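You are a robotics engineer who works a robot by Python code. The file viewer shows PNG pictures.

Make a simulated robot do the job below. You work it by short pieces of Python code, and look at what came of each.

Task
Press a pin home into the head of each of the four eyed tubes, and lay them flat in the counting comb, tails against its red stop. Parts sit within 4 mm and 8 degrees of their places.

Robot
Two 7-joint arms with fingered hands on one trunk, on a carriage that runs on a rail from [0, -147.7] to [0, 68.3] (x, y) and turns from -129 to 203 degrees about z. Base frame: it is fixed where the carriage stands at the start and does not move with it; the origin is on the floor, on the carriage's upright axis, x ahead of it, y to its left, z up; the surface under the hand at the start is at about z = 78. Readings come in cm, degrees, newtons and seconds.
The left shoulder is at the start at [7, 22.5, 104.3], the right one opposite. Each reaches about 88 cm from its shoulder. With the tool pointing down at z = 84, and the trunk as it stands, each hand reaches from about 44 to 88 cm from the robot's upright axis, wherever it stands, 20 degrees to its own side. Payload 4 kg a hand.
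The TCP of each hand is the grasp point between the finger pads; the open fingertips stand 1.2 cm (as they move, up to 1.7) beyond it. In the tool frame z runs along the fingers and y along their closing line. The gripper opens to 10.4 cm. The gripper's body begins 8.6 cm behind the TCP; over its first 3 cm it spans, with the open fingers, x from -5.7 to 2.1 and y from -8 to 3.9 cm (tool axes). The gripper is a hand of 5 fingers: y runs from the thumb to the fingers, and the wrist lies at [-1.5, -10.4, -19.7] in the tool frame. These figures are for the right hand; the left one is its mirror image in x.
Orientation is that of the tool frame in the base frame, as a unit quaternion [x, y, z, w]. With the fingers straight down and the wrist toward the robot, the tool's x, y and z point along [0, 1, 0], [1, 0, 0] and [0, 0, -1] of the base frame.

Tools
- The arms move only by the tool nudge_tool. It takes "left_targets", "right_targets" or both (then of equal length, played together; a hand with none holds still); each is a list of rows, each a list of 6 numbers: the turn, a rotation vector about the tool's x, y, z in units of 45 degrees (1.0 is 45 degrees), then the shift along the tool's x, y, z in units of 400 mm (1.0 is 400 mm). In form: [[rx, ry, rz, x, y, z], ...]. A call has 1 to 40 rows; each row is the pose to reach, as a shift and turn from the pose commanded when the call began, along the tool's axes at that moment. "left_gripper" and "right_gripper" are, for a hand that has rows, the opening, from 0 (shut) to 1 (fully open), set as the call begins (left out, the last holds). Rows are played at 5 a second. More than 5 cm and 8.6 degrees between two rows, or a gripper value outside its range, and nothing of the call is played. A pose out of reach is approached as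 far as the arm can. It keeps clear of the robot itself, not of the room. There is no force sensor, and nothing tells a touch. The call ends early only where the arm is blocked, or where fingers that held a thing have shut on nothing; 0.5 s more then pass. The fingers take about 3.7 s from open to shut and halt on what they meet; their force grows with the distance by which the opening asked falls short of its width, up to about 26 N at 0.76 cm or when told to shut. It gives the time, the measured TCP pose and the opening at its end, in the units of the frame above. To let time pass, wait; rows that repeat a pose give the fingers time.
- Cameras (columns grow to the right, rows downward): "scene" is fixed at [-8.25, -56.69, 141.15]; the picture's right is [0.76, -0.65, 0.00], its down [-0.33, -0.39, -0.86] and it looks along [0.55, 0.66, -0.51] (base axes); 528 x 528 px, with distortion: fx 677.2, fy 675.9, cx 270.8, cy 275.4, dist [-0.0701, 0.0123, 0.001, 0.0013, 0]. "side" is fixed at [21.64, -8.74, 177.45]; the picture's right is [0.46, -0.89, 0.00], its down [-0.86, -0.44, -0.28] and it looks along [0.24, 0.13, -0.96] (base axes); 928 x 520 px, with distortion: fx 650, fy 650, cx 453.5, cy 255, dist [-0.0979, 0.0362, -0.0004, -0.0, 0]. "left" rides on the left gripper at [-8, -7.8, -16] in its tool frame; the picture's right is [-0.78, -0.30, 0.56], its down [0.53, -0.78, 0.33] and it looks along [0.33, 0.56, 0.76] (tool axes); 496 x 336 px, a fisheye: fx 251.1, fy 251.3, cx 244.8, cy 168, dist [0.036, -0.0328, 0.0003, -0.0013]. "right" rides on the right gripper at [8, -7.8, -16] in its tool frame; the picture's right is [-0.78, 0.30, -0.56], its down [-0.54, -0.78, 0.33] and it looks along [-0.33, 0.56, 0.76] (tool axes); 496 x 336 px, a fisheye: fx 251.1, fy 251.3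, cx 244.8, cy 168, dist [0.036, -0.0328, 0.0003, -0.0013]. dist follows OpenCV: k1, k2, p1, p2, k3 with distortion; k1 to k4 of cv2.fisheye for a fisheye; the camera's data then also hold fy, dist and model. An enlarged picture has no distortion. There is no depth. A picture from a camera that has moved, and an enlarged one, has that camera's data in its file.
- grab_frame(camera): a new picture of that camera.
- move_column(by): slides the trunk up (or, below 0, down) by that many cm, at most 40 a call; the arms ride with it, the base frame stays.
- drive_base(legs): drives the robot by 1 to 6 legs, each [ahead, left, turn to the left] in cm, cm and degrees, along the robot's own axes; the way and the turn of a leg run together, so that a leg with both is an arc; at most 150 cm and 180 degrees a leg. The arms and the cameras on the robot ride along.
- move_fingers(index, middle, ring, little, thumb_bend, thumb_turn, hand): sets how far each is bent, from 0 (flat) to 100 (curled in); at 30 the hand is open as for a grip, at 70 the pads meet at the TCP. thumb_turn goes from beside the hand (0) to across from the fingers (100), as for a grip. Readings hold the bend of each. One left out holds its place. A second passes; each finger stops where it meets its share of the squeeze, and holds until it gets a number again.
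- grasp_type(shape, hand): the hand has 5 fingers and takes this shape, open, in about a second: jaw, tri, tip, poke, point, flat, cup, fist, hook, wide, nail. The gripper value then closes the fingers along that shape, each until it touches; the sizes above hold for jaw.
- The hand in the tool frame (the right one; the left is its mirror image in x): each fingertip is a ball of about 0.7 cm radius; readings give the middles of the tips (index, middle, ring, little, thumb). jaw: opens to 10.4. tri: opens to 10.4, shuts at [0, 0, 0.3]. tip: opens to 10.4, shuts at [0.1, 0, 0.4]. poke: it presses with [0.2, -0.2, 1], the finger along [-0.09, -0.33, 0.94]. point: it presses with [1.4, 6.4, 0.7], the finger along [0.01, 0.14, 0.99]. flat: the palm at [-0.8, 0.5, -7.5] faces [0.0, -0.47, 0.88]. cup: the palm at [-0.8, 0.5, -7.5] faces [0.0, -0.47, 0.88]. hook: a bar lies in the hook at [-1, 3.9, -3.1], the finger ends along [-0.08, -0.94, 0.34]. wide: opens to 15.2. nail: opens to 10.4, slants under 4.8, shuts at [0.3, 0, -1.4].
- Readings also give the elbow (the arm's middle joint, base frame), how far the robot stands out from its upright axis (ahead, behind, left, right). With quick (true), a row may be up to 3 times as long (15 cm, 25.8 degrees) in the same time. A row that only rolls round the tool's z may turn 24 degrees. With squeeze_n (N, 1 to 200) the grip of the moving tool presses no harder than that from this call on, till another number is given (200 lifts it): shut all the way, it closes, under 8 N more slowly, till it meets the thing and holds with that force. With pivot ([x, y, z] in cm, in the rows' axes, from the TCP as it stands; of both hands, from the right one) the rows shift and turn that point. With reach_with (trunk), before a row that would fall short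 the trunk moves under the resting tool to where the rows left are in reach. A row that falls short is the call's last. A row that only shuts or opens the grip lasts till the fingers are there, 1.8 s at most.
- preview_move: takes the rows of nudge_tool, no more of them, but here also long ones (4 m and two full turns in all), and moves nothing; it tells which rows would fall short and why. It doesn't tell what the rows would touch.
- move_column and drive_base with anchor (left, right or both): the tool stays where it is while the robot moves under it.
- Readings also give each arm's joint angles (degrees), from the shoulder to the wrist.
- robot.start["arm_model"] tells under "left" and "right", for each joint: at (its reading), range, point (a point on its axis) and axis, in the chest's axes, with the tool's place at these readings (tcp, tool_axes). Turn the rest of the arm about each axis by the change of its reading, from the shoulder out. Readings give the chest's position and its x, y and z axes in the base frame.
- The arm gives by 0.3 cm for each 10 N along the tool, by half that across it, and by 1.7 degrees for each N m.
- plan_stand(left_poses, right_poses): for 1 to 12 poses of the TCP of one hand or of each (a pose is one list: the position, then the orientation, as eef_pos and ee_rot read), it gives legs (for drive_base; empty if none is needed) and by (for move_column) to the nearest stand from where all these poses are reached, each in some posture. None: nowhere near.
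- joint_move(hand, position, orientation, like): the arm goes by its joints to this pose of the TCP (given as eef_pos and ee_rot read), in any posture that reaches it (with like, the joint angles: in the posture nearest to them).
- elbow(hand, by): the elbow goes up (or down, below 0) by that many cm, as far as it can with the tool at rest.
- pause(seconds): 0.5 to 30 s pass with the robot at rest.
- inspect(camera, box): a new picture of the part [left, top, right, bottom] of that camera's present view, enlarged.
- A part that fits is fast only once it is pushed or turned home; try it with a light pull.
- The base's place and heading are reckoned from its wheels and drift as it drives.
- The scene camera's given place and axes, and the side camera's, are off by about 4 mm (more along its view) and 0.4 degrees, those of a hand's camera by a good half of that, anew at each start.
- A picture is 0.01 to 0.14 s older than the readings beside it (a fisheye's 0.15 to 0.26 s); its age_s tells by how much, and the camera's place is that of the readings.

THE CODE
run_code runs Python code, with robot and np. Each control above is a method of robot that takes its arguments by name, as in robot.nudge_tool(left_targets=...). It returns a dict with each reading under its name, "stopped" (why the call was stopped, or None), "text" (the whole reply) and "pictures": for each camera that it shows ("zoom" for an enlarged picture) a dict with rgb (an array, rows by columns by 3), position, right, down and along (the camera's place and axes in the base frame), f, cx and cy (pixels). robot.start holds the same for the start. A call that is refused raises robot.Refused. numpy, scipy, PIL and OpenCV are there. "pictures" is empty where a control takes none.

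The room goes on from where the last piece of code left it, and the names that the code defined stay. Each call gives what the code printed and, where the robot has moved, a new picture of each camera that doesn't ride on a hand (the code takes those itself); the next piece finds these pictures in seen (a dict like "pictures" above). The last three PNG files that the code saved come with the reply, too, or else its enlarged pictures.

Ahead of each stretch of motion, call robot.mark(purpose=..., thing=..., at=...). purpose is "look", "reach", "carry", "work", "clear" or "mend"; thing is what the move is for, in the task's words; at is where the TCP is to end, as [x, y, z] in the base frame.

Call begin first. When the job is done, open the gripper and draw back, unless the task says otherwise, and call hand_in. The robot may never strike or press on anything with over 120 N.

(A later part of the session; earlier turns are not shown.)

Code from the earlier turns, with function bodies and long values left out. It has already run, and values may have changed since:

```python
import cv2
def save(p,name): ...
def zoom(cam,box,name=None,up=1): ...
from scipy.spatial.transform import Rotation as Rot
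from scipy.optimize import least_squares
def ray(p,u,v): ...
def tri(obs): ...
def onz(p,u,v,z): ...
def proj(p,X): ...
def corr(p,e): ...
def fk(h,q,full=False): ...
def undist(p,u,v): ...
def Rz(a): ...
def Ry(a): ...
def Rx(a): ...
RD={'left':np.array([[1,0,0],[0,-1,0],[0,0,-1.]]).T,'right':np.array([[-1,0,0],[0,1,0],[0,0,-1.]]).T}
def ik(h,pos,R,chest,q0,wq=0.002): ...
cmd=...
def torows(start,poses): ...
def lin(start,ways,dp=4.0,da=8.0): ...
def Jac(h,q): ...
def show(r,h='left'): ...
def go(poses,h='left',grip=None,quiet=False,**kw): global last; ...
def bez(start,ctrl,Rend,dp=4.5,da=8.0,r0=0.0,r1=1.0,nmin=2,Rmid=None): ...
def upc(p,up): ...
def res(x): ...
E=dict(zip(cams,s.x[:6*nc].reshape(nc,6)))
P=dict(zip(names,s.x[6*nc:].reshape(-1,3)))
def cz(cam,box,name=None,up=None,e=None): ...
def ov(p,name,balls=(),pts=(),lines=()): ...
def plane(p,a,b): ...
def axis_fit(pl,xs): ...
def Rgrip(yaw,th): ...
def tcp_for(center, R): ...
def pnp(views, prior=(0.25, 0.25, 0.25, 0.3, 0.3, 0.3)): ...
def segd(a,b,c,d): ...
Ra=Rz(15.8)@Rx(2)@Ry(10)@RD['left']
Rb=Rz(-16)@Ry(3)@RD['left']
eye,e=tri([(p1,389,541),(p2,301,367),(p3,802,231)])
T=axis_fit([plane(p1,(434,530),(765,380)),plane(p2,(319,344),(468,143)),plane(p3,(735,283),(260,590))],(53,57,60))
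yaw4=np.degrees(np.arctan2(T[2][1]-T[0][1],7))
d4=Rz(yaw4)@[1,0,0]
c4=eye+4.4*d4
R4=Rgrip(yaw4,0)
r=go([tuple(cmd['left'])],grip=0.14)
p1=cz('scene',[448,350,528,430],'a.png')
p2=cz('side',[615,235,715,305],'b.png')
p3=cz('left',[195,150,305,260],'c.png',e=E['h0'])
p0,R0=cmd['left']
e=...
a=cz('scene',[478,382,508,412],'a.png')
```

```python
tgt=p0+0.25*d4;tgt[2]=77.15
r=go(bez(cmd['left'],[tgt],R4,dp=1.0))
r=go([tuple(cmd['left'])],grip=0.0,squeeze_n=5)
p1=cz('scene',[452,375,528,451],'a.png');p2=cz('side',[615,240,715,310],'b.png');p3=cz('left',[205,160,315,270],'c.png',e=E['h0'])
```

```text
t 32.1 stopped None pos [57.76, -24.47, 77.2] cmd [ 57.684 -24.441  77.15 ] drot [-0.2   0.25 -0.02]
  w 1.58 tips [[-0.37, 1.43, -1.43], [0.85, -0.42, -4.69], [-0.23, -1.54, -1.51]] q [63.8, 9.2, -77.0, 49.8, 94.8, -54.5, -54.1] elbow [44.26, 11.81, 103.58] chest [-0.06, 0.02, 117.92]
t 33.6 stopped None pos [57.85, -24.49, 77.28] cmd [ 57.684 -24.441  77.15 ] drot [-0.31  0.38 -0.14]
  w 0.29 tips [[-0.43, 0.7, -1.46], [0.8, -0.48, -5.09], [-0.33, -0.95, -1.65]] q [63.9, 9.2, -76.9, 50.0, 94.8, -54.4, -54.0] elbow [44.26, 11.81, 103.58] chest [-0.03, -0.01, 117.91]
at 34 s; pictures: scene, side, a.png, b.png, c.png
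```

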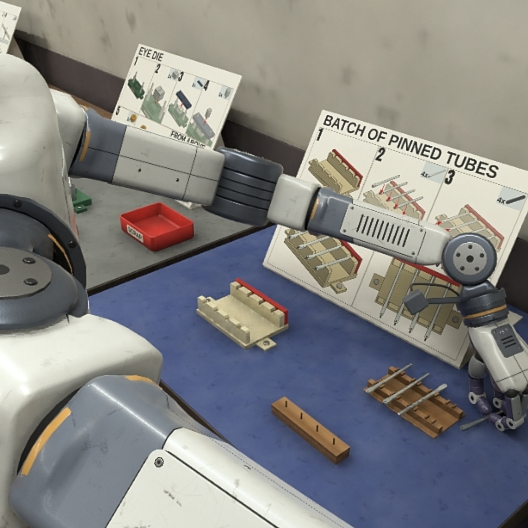

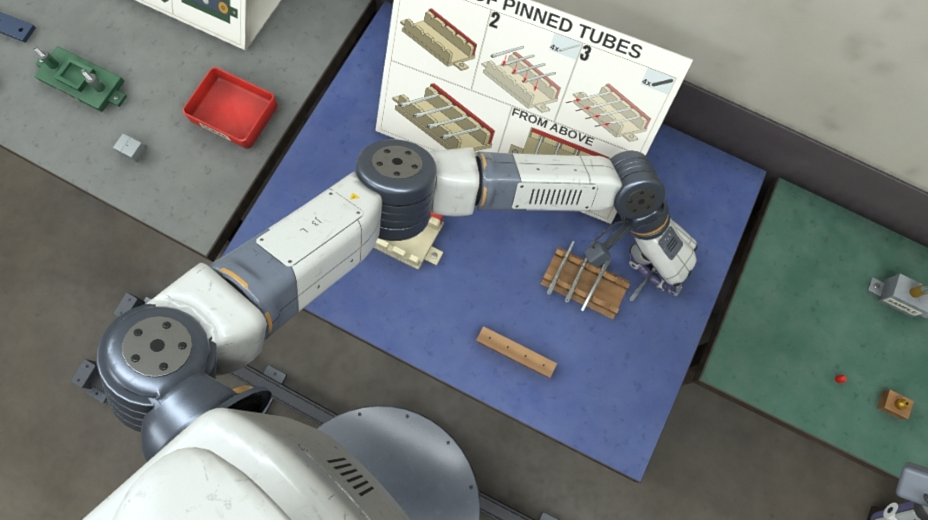

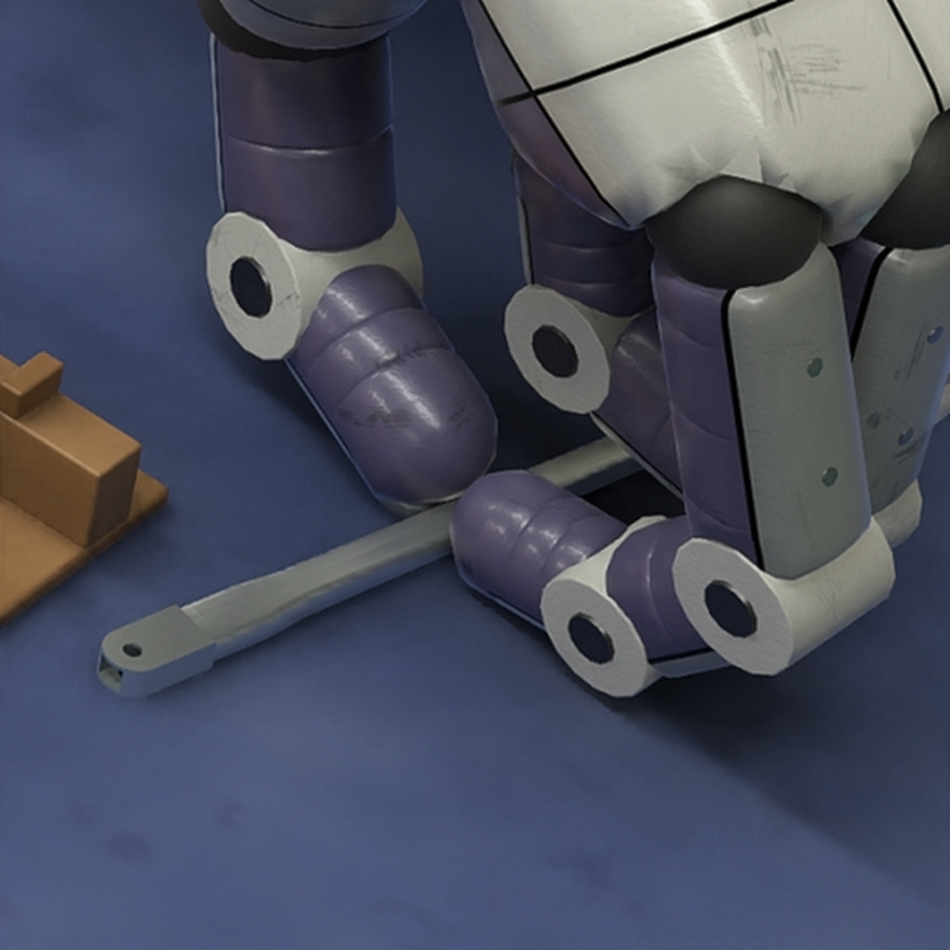

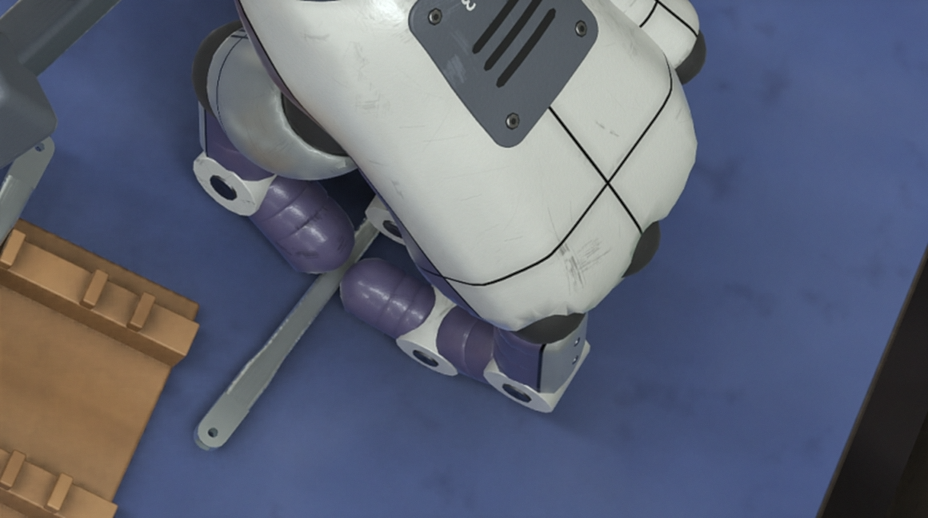

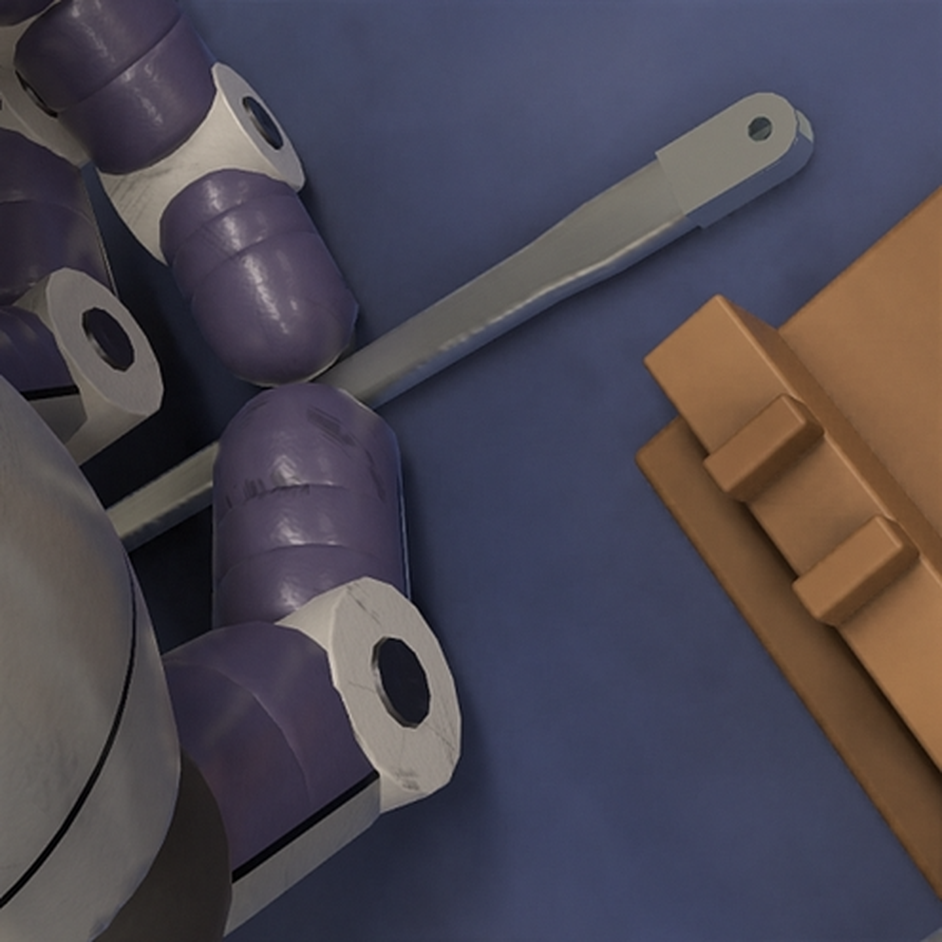

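```python
p0,R0=cmd['left']
for n,o in [('iDIP',[(p1,591,636),(p2,425,357),(p3,262,121)]),('iPIP',[(p1,731,607),(p2,517,392)]),('tIP',[(p1,251,285),(p2,223,187),(p3,403,681)]),('eye',[(p1,132,650),(p2,213,432),(p3,760,128)])]:
    X,e=tri(o);print(n,X,e,R0.T@(X-p0))
robot.mark(purpose='carry',thing='first eyed tube',at=[37,-6.2,86])
r=go([(p0+[0,0,0.8*i],R0) for i in(1,2,3)])
p1=cz('scene',[452,365,528,441],'a.png');p2=cz('side',[615,235,715,305],'b.png');p3=cz('left',[205,160,315,270],'c.png',e=E['h0'])
```

```text
iDIP [ 56.149 -26.625  79.086] [0.033, 0.065, 0.085] [-1.061  2.45  -1.936]
iPIP [ 55.73  -28.247  80.949] [0.003, 0.003] [-1.143  4.123 -3.799]
tIP [ 57.459 -21.276  79.617] [0.048, 0.069, 0.111] [-0.862 -3.054 -2.467]
eye [ 52.738 -23.317  78.603] [0.035, 0.078, 0.088] [-5.071 -0.099 -1.453]
t 34.6 stopped None pos [57.74, -24.47, 79.36] cmd [ 57.684 -24.441  79.55 ] drot [-0.09  0.24 -0.14]
  w 0.21 tips [[-0.43, 0.7, -1.46], [0.92, -0.38, -5.7], [-0.33, -0.95, -1.65]] q [65.4, 10.8, -76.8, 53.8, 93.9, -55.8, -50.6] elbow [44.87, 12.08, 104.32] chest [0.01, -0.01, 117.91]
at 35 s; pictures: scene, side, a.png, b.png, c.png
```

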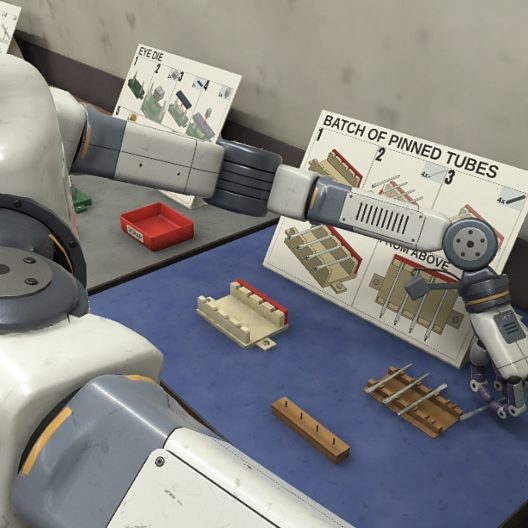

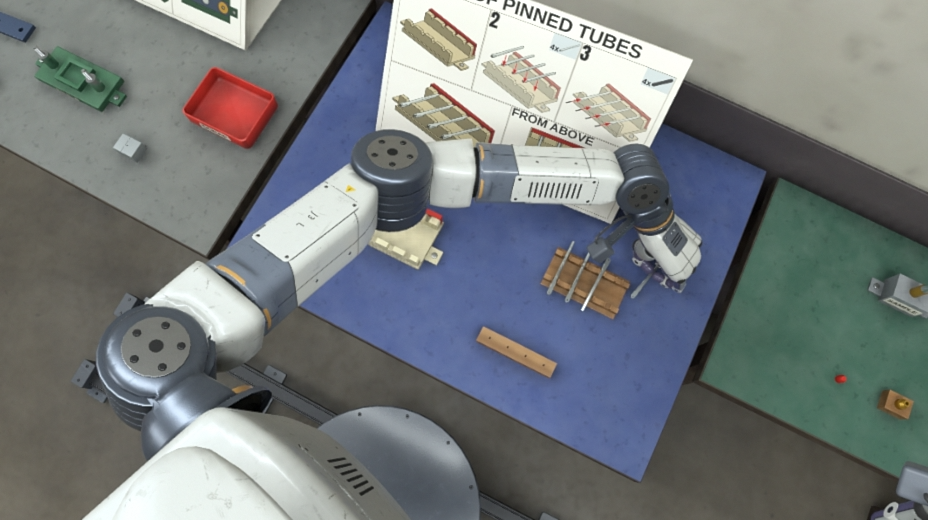

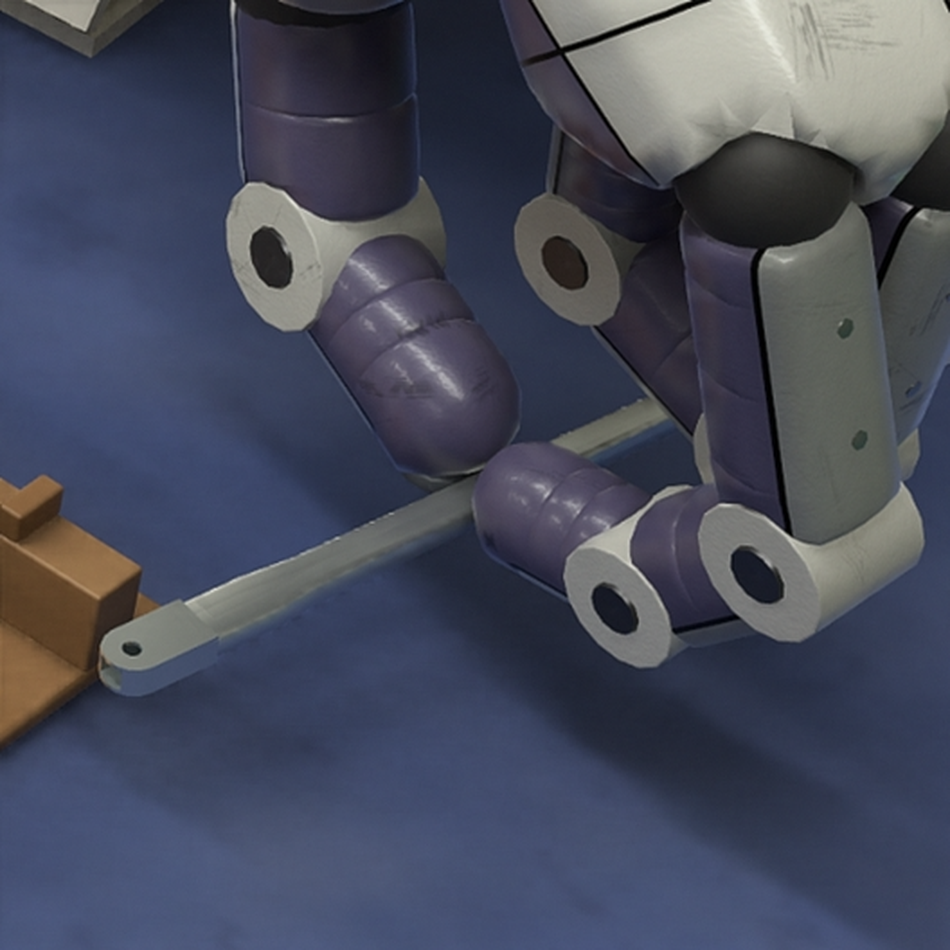

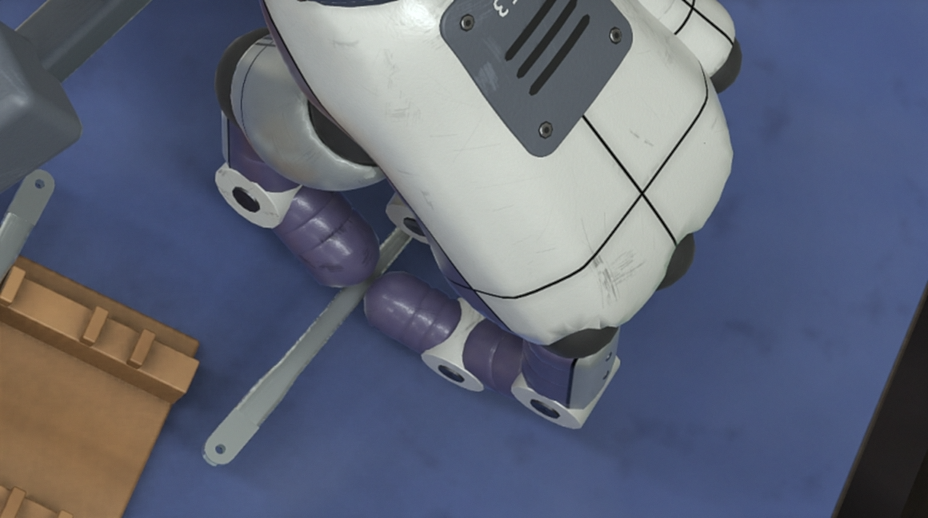

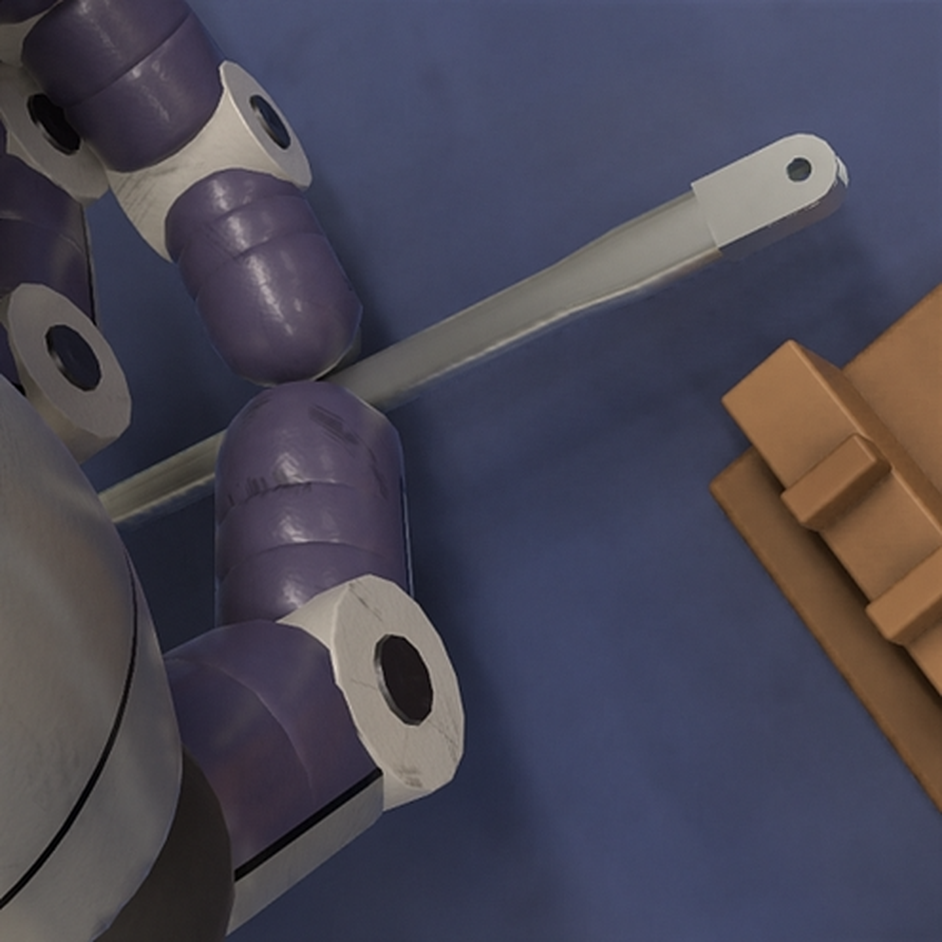

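```python
p0,R0=cmd['left']
for n,o in [('iDIP',[(p1,615,608),(p2,451,373),(p3,269,121)]),('iPIP',[(p1,758,574),(p2,544,409)]),('tIP',[(p1,271,257),(p2,246,200),(p3,407,679)]),('eye',[(p1,132,649),(p2,220,448),(p3,799,169)]),('eye2',[(p1,132,649),(p2,220,448)])]:
    X,e=tri(o);print(n,X,e,R0.T@(X-p0))
T=axis_fit([plane(p1,(205,632),(650,412)),plane(p2,(246,416),(400,238))],(53,57,60))
for t in T: print(R0.T@(t-p0))
print(p3['position'],R0.T@(p3['position']-p0))
p3b=cz('left',[205,160,315,270],'c.png',e=E['h0'])
```

```text
iDIP [ 56.138 -26.532  81.173] [0.006, 0.006, 0.012] [-1.09   2.361 -1.623]
iPIP [ 55.622 -28.156  83.097] [0.014, 0.014] [-1.267  4.056 -3.547]
tIP [ 57.432 -21.202  81.776] [0.012, 0.015, 0.023] [-0.903 -3.121 -2.226]
eye [ 52.809 -23.039  80.128] [0.006, 0.013, 0.009] [-5.058 -0.386 -0.578]
eye2 [ 52.825 -23.033  80.106] [0.002, 0.002] [-5.044 -0.395 -0.556]
53 [-23.072  79.82 ] [-0. -0.]
57 [-24.152  80.434] [-0. -0.]
60 [-24.963  80.893] [-0. -0.]
[-4.864 -0.392 -0.27 ]
[-0.728 -0.144 -0.884]
[ 2.374  0.042 -1.343]
[ 51.484 -15.125  95.191] [ -7.958  -7.868 -15.641]
at 35 s; pictures: c.png
```

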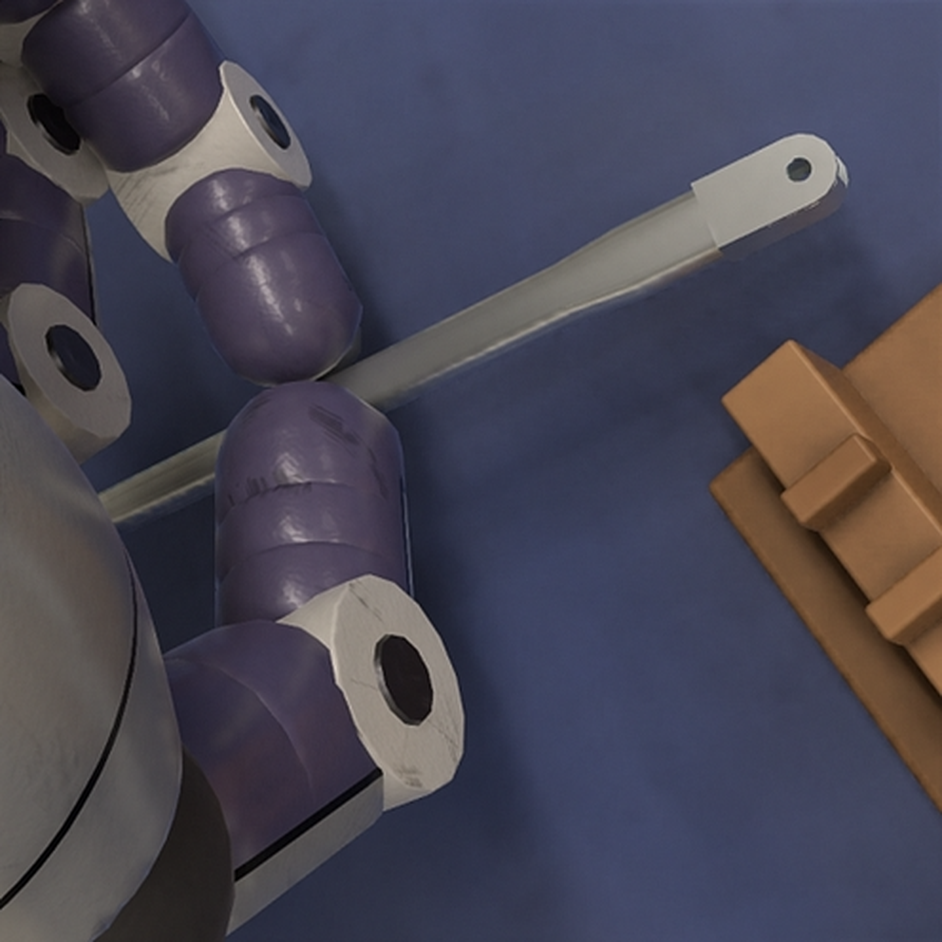

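```python
def align(a,b):
    a=np.array(a,float)/np.linalg.norm(a);b=np.array(b,float)/np.linalg.norm(b);c=np.cross(a,b);s=np.linalg.norm(c)
    return np.eye(3) if s<1e-9 else Rot.from_rotvec(c/s*np.arctan2(s,a@b)).as_matrix()
Hh=np.array([-5.35,-0.42,-0.4]);ah=np.array([0.987,0.059,-0.146]);ah/=np.linalg.norm(ah)
def camclear(path):
    out=[]
    for p,R in path:
        c=p+R@np.array([-8.5,-8.6,-16.9]);out.append(np.hypot(max(28.2-c[0],0),max(c[2]-78.15,0))-1.9)
    return np.round(out,1)
Rp=Rz(-27)@Ry(-90)@RD['left']@align(ah,[1,0,0])
pin=P['pintop1'];tgt=pin+[0,0,0.7]-Rp@Hh;print(tgt)
path=bez(cmd['left'],[p0+[-1,0,5],tgt+[5,-4,1.5],tgt],Rp,r0=0.08,r1=0.97,da=7,dp=3)
print(len(path),camclear(path+[(tgt-[0,0,1.8],Rp)]));print(np.array([(p+R@Hh) for p,R in path]).round(1).tolist())
pv=robot.preview_move(left_targets=torows(cmd['left'],path+[(tgt-[0,0,1.8],Rp)]));print(pv['text'])
if 'every row is in reach' in pv['text']:
    robot.mark(purpose='carry',thing='first eyed tube, head over the first pin',at=list(map(float,tgt)))
    r=go(path)
    p1=cz('scene',[245,340,335,430],'a.png');p3=cz('left',[205,140,345,270],'c.png',e=E['h0'])
```

```text
[38.028 -6.861 86.65 ]
18 [16.8 17.3 17.5 17.3 16.9 16.2 15.3 14.2 12.8 11.2  9.5  7.7  5.9  4.3  2.9  1.8  1.1  1.3  0.6]
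[[52.4, -22.9, 80.3], [52.2, -22.8, 80.9], [51.8, -22.5, 81.3], [51.2, -21.9, 81.5], [50.3, -21.1, 81.8], [49.3, -20.0, 82.0], [48.0, -18.7, 82.3], [46.7, -17.2, 82.4], [45.2, -15.6, 82.5], [43.7, -13.9, 82.5], [42.3, -12.3, 82.5], [41.0, -10.8, 82.4], [39.9, -9.5, 82.3], [39.0, -8.4, 82.1], [38.3, -7.6, 81.9], [37.8, -7.0, 81.7], [37.4, -6.6, 81.5], [37.0, -6.2, 81.4]]
every row is in reach
left fingertips at the last pose, as now bent (base frame): [[36.5, -6.8, 84.7], [33.3, -4.0, 86.5], [33.1, -3.5, 88.2], [32.8, -3.2, 89.5], [37.0, -5.3, 84.7]]
t 38.6 stopped None pos [37.94, -6.97, 86.67] cmd [38.028 -6.861 86.65 ] drot [-0.22 -0.07  0.03]
  w 0.21 tips [[-0.43, 0.7, -1.46], [0.92, -0.38, -5.7], [-0.33, -0.95, -1.65]] q [-0.3, 52.3, -60.7, 131.3, -71.5, -23.9, 14.3] elbow [23.43, 42.6, 95.81] chest [-0.0, -0.01, 118.0]
at 39 s; pictures: scene, side, a.png, c.png
```

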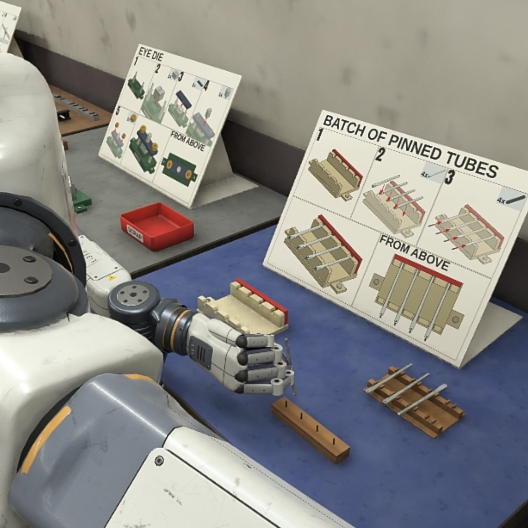

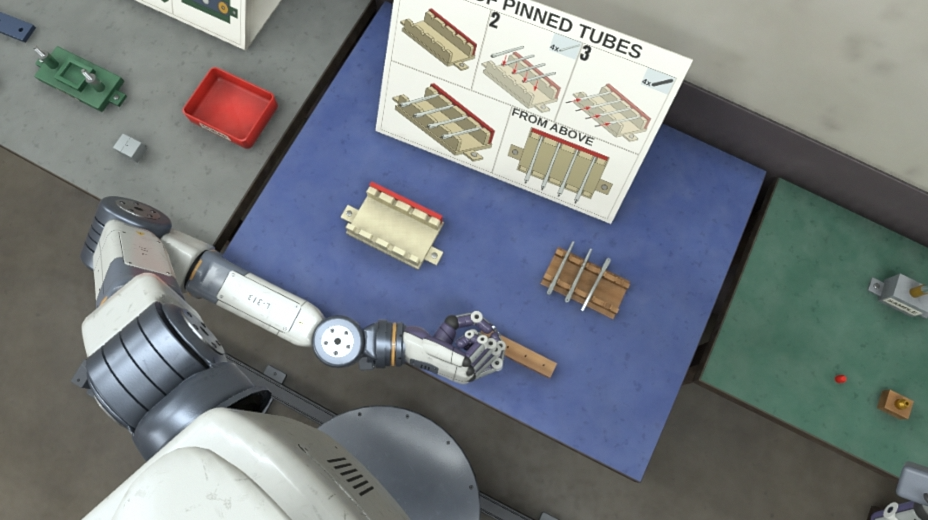

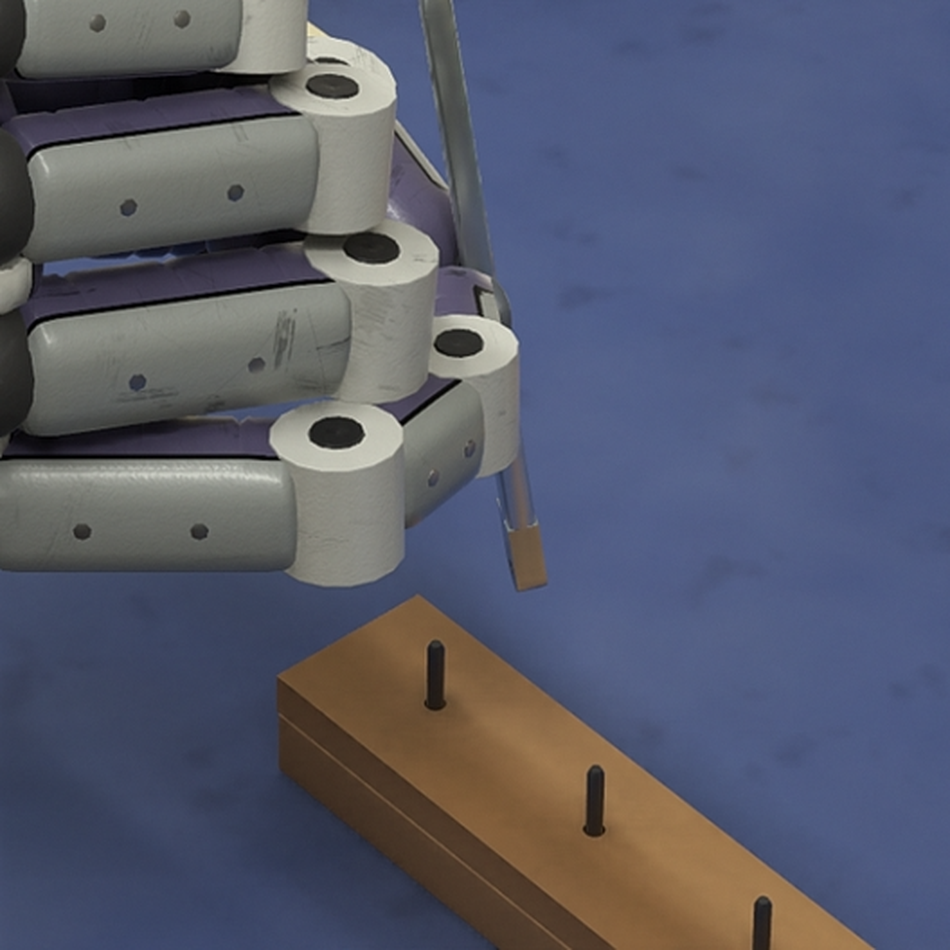

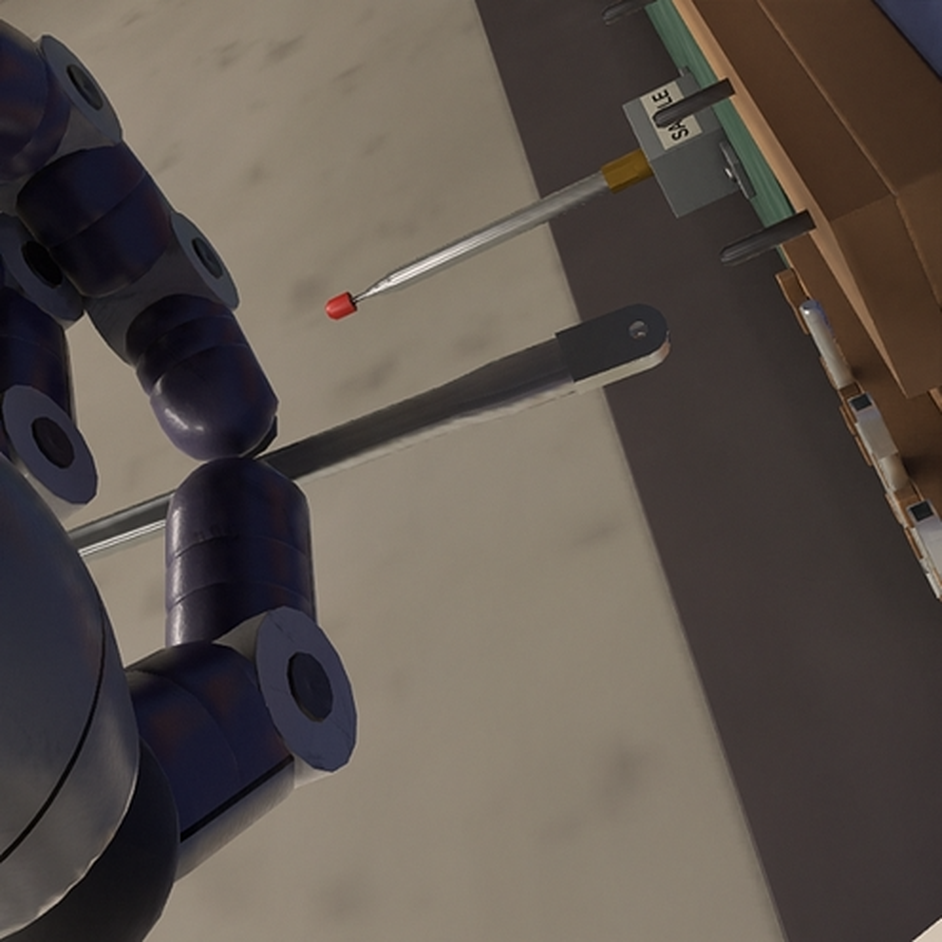

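```python
p0,R0=cmd['left']
a1=cz('scene',[272,380,312,420],'a.png');a3=cz('left',[280,140,345,205],'c.png',e=E['h0']);a2=cz('side',[465,305,535,355],'b.png')
```

```text
at 39 s; pictures: a.png, c.png, b.png
```

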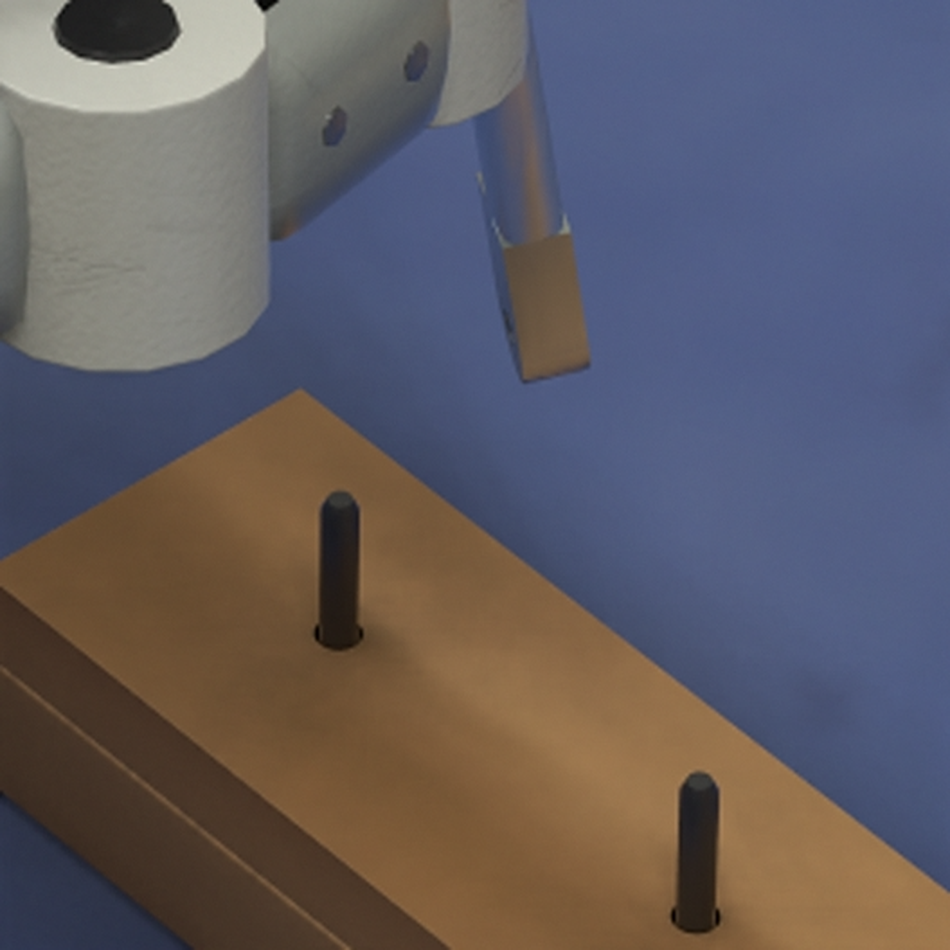

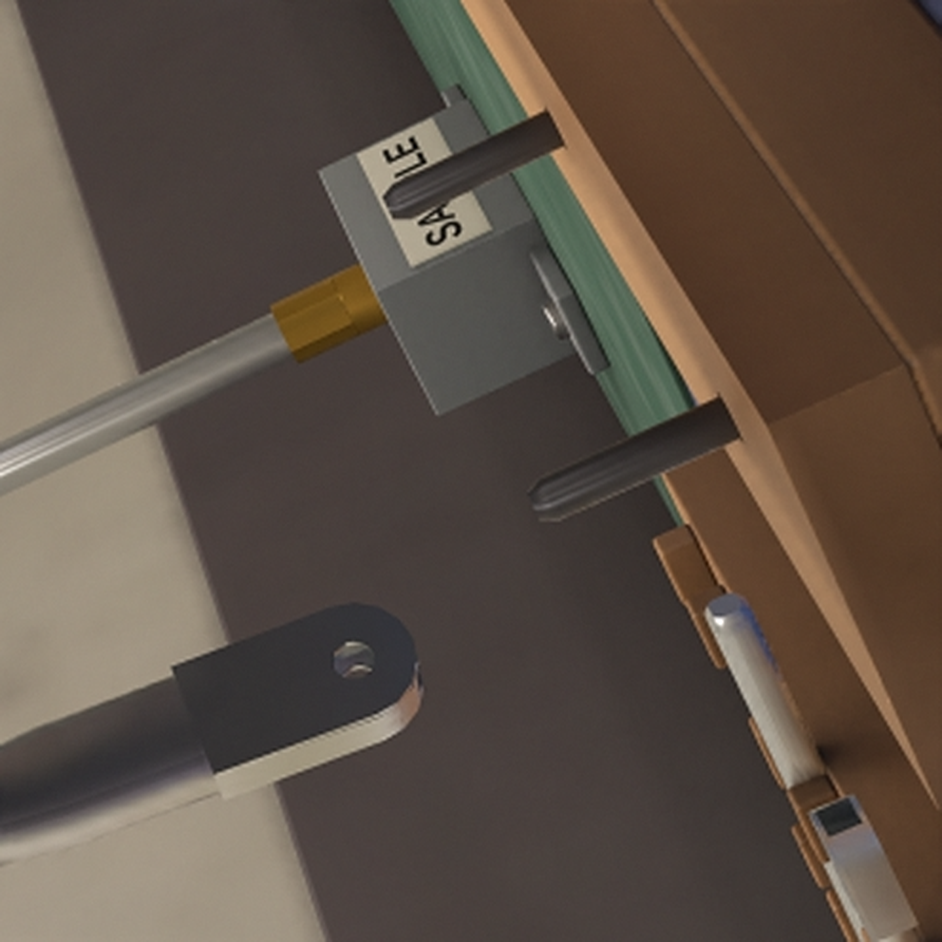

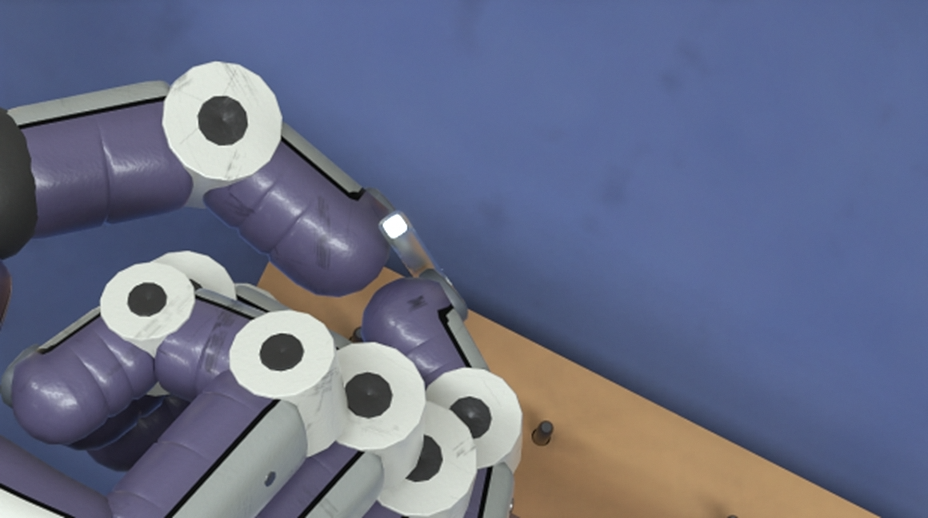

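```python
LH,HW,HT,LT=1.19,0.308,0.185,9.6
def tube_fit(pts,lines,X0,R0_):
    def f(x):
        R=Rot.from_rotvec(x[3:]).as_matrix()@R0_;o=X0+x[:3];r=[]
        for p,m,u,v in pts:
            X=o+R@np.array(m,float);r+=list((proj(p,X)-[u,v])/p['f']*((X-p['position'])@p['along']))
        for p,u,v in lines:
            c,d=ray(p,u,v);n=np.cross(d,R[:,0]);r.append((o-c)@n/np.linalg.norm(n))
        return np.r_[r,x*1e-3]
    s=least_squares(f,np.zeros(6));print('fit res',s.fun[:-6].round(3))
    return X0+s.x[:3],Rot.from_rotvec(s.x[3:]).as_matrix()@R0_
def tube_lines(o,R):
    L=[]
    for z in(-HT,HT):
        pl=[(LH,HW,z)]+[(HW-HW*np.sin(t),HW*np.cos(t),z) for t in np.linspace(0,np.pi,9)]+[(LH,-HW,z),(LH,HW,z)]
        L+=list(zip(pl,pl[1:]))
    L+=[((LH,y,-HT),(LH,y,HT)) for y in(-HW,HW)]+[((-1,0,0),(LT,0,0))]
    return [(o+R@np.array(a),o+R@np.array(b)) for a,b in L]
print(proj(a1,P['pintop1']),proj(a1,P['pinbot1']),proj(a1,P['pintop2']))
e=pnp([(a3,P['pintop1'],535,504),(a3,P['pinbot1'],730,419),(a3,P['pintop2'],388,204),(a3,P['pinbot2'],556,129),(p3,P['pintop3'],604,17)])
b3=corr(a3,e);q3=corr(p3,e)
# tube axes start as the tool axes: y toward the index finger, -z toward the palm
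o,Rt=tube_fit([(b3,(HW,0,-HT),353,660),(b3,(LH,HW,-HT),173,666),(b3,(LH,-HW,-HT),213,773),(b3,(LH,-HW,HT),222,798),
  (a1,(LH,HW,-HT),503,249),(a1,(LH,HW,HT),571,231),(a2,(LT,0,0),395,226)],[(p1,437,20),(p1,470,230),(q3,85,540),(q3,300,456)],p0+R0@Hh,R0)
print(o,Rt[:,0],'in hand',R0.T@(o-p0),R0.T@Rt)
ov(a1,'a.png',lines=tube_lines(o,Rt),pts=[P['pintop1']]);ov(b3,'c.png',lines=tube_lines(o,Rt),pts=[P['pintop1']])
```

```text
[339.199 501.421] [338.254 634.044] [697.261 783.185]
pnp [-0.069  0.194  0.032 -0.208 -0.014 -0.044] res 0.85
fit res [ 0.001 -0.008 -0.005  0.004  0.003 -0.015 -0.001 -0.029  0.004 -0.019 -0.013 -0.002 -0.003  0.031 -0.001  0.021 -0.005 -0.053]
[38.049 -6.85  81.592] [-0.131  0.06   0.99 ] in hand [-4.992 -0.318  0.752] [[ 0.956 -0.082  0.283]
 [ 0.064  0.995  0.072]
 [-0.287 -0.051  0.957]]
at 39 s; pictures: a.png, c.png
```

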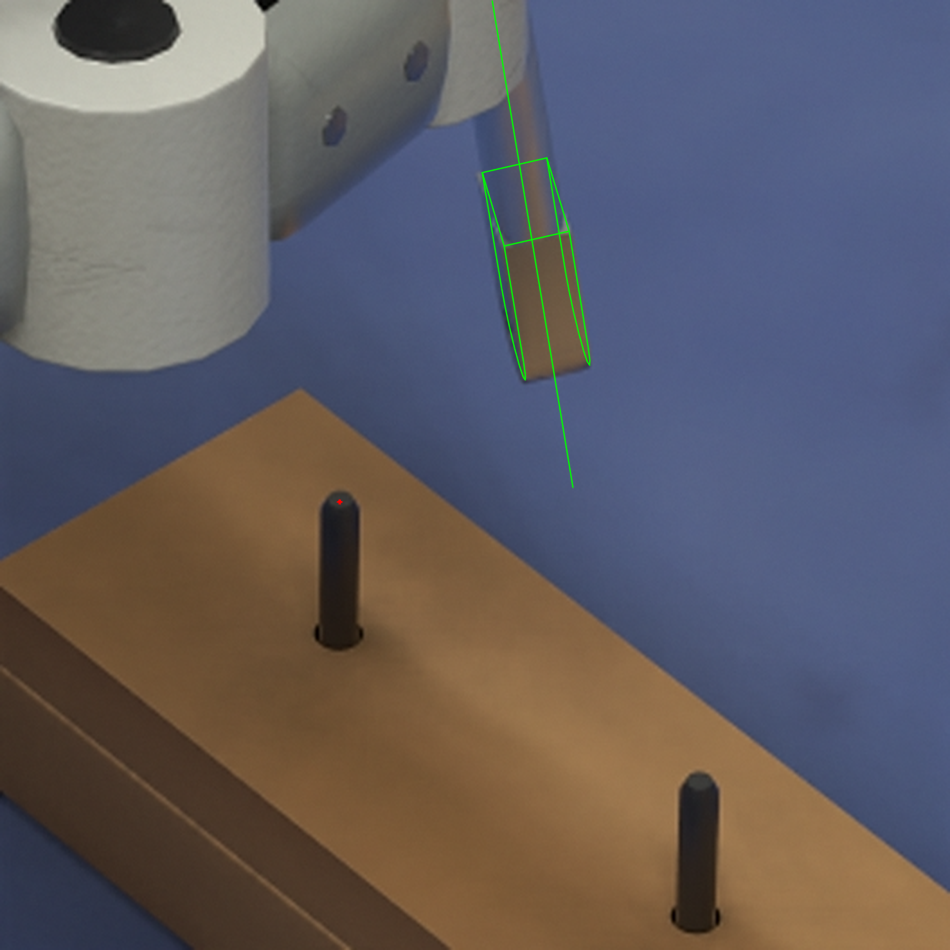

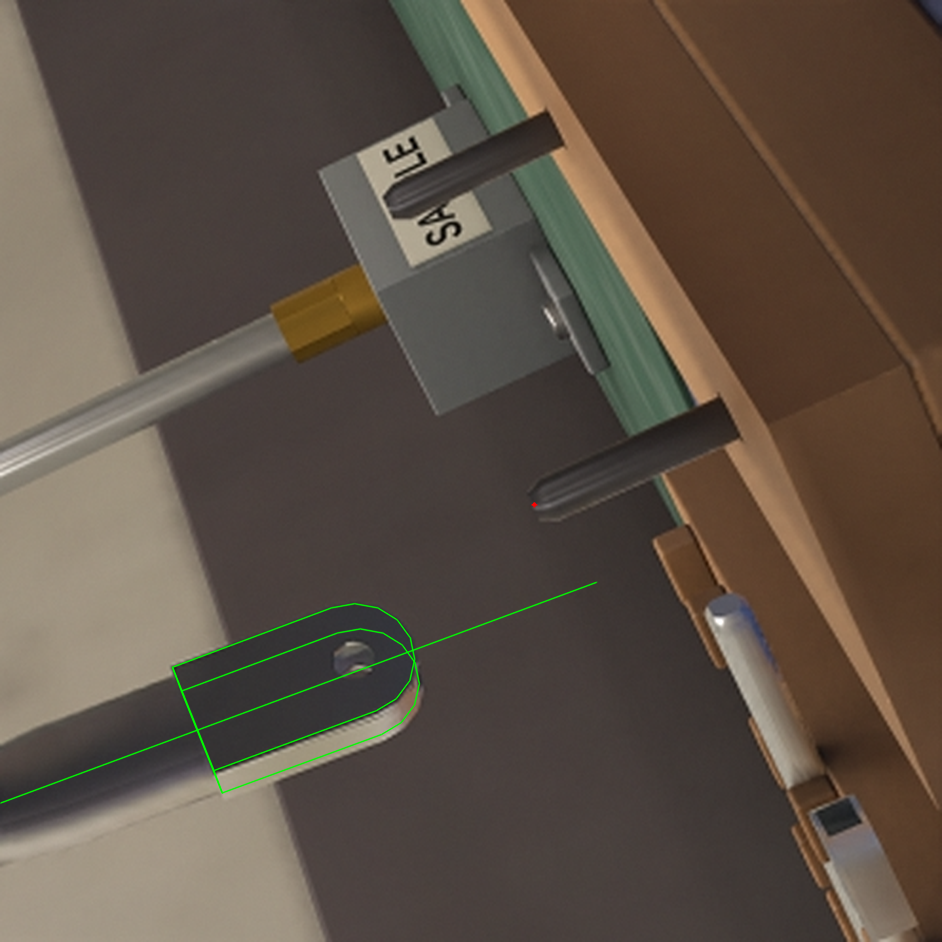

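```python
def distort(p,X):
    X=np.atleast_2d(X)-p['position'];Xc=np.stack([X@p['right'],X@p['down'],X@p['along']],-1)
    K=np.array([[p['f'],0,p['cx']],[0,p['fy'],p['cy']],[0,0,1]])
    if p['model']=='fisheye': return cv2.fisheye.projectPoints(Xc[None],np.zeros(3),np.zeros(3),K,np.array(p['dist']))[0].reshape(-1,2)
    return cv2.projectPoints(Xc,np.zeros(3),np.zeros(3),K,np.array(p['dist']))[0].reshape(-1,2)
def view(cam,X,half,name=None,N=900,e=None,up=(0,0,1)):
    # upright virtual view centred on X, half = half width in cm at X
    e=(E['h0'] if cam=='left' else E[cam]) if e is None else e
    full=corr(robot.grab_frame(camera=cam)['pictures'][cam],e);X=np.array(X,float)
    al=X-full['position'];D=np.linalg.norm(al);al/=D;ri=np.cross(al,up);ri/=np.linalg.norm(ri);dn=np.cross(al,ri)
    uv=distort(full,np.array([X+half*(a*ri+b*dn) for a in(-1,1) for b in(-1,1)]));Hh_,Ww=full['rgb'].shape[:2]
    box=[int(max(0,uv[:,0].min()-1)),int(max(0,uv[:,1].min()-1)),int(min(Ww,uv[:,0].max()+2)),int(min(Hh_,uv[:,1].max()+2))]
    z=corr(zoom(cam,box),e)
    q=dict(position=z['position'],right=ri,down=dn,along=al,f=N/2*D/half,cx=N/2,cy=N/2,age_s=z['age_s'])
    K=lambda p:np.array([[p['f'],0,p['cx']],[0,p['f'],p['cy']],[0,0,1]]);RR=lambda p:np.array([p['right'],p['down'],p['along']])
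    Hm=K(z)@RR(z)@RR(q).T@np.linalg.inv(K(q))
    q['rgb']=cv2.warpPerspective(z['rgb'],Hm,(N,N),flags=cv2.INTER_CUBIC|cv2.WARP_INVERSE_MAP)
    if cam=='left': q['rgb']=(255*(q['rgb']/255.)**0.75).astype(np.uint8)
    if name: save(q,name)
    return q
Hh=R0.T@(o-p0);Th=R0.T@Rt
Rp=align(Rt[:,0],[0,0,1])@R0
tgt=pin+[0,0,0.28]-Rp@Hh
r=go(bez(cmd['left'],[tgt],Rp,da=3.5,dp=0.6))
p0,R0=cmd['left'];o=p0+R0@Hh;Rt=R0@Th
a1=view('scene',pin+[0,0,0.5],2.25);a3=view('left',pin+[0,0,0.5],2.25);a2=cz('side',[465,305,535,355],'b.png')
ov(a1,'a.png',pts=[pin,o]);ov(a3,'c.png',pts=[pin,o])
```

```text
t 39.7 stopped None pos [37.78, -6.53, 85.99] cmd [37.67  -6.546 85.988] drot [-0.02 -0.12  0.08]
  w 0.21 tips [[-0.43, 0.7, -1.46], [0.92, -0.38, -5.7], [-0.33, -0.95, -1.65]] q [6.0, 55.2, -65.6, 134.6, -51.5, -27.2, 4.3] elbow [26.21, 43.02, 97.41] chest [0.01, -0.02, 118.0]
at 40 s; pictures: scene, side, b.png, a.png, c.png
```

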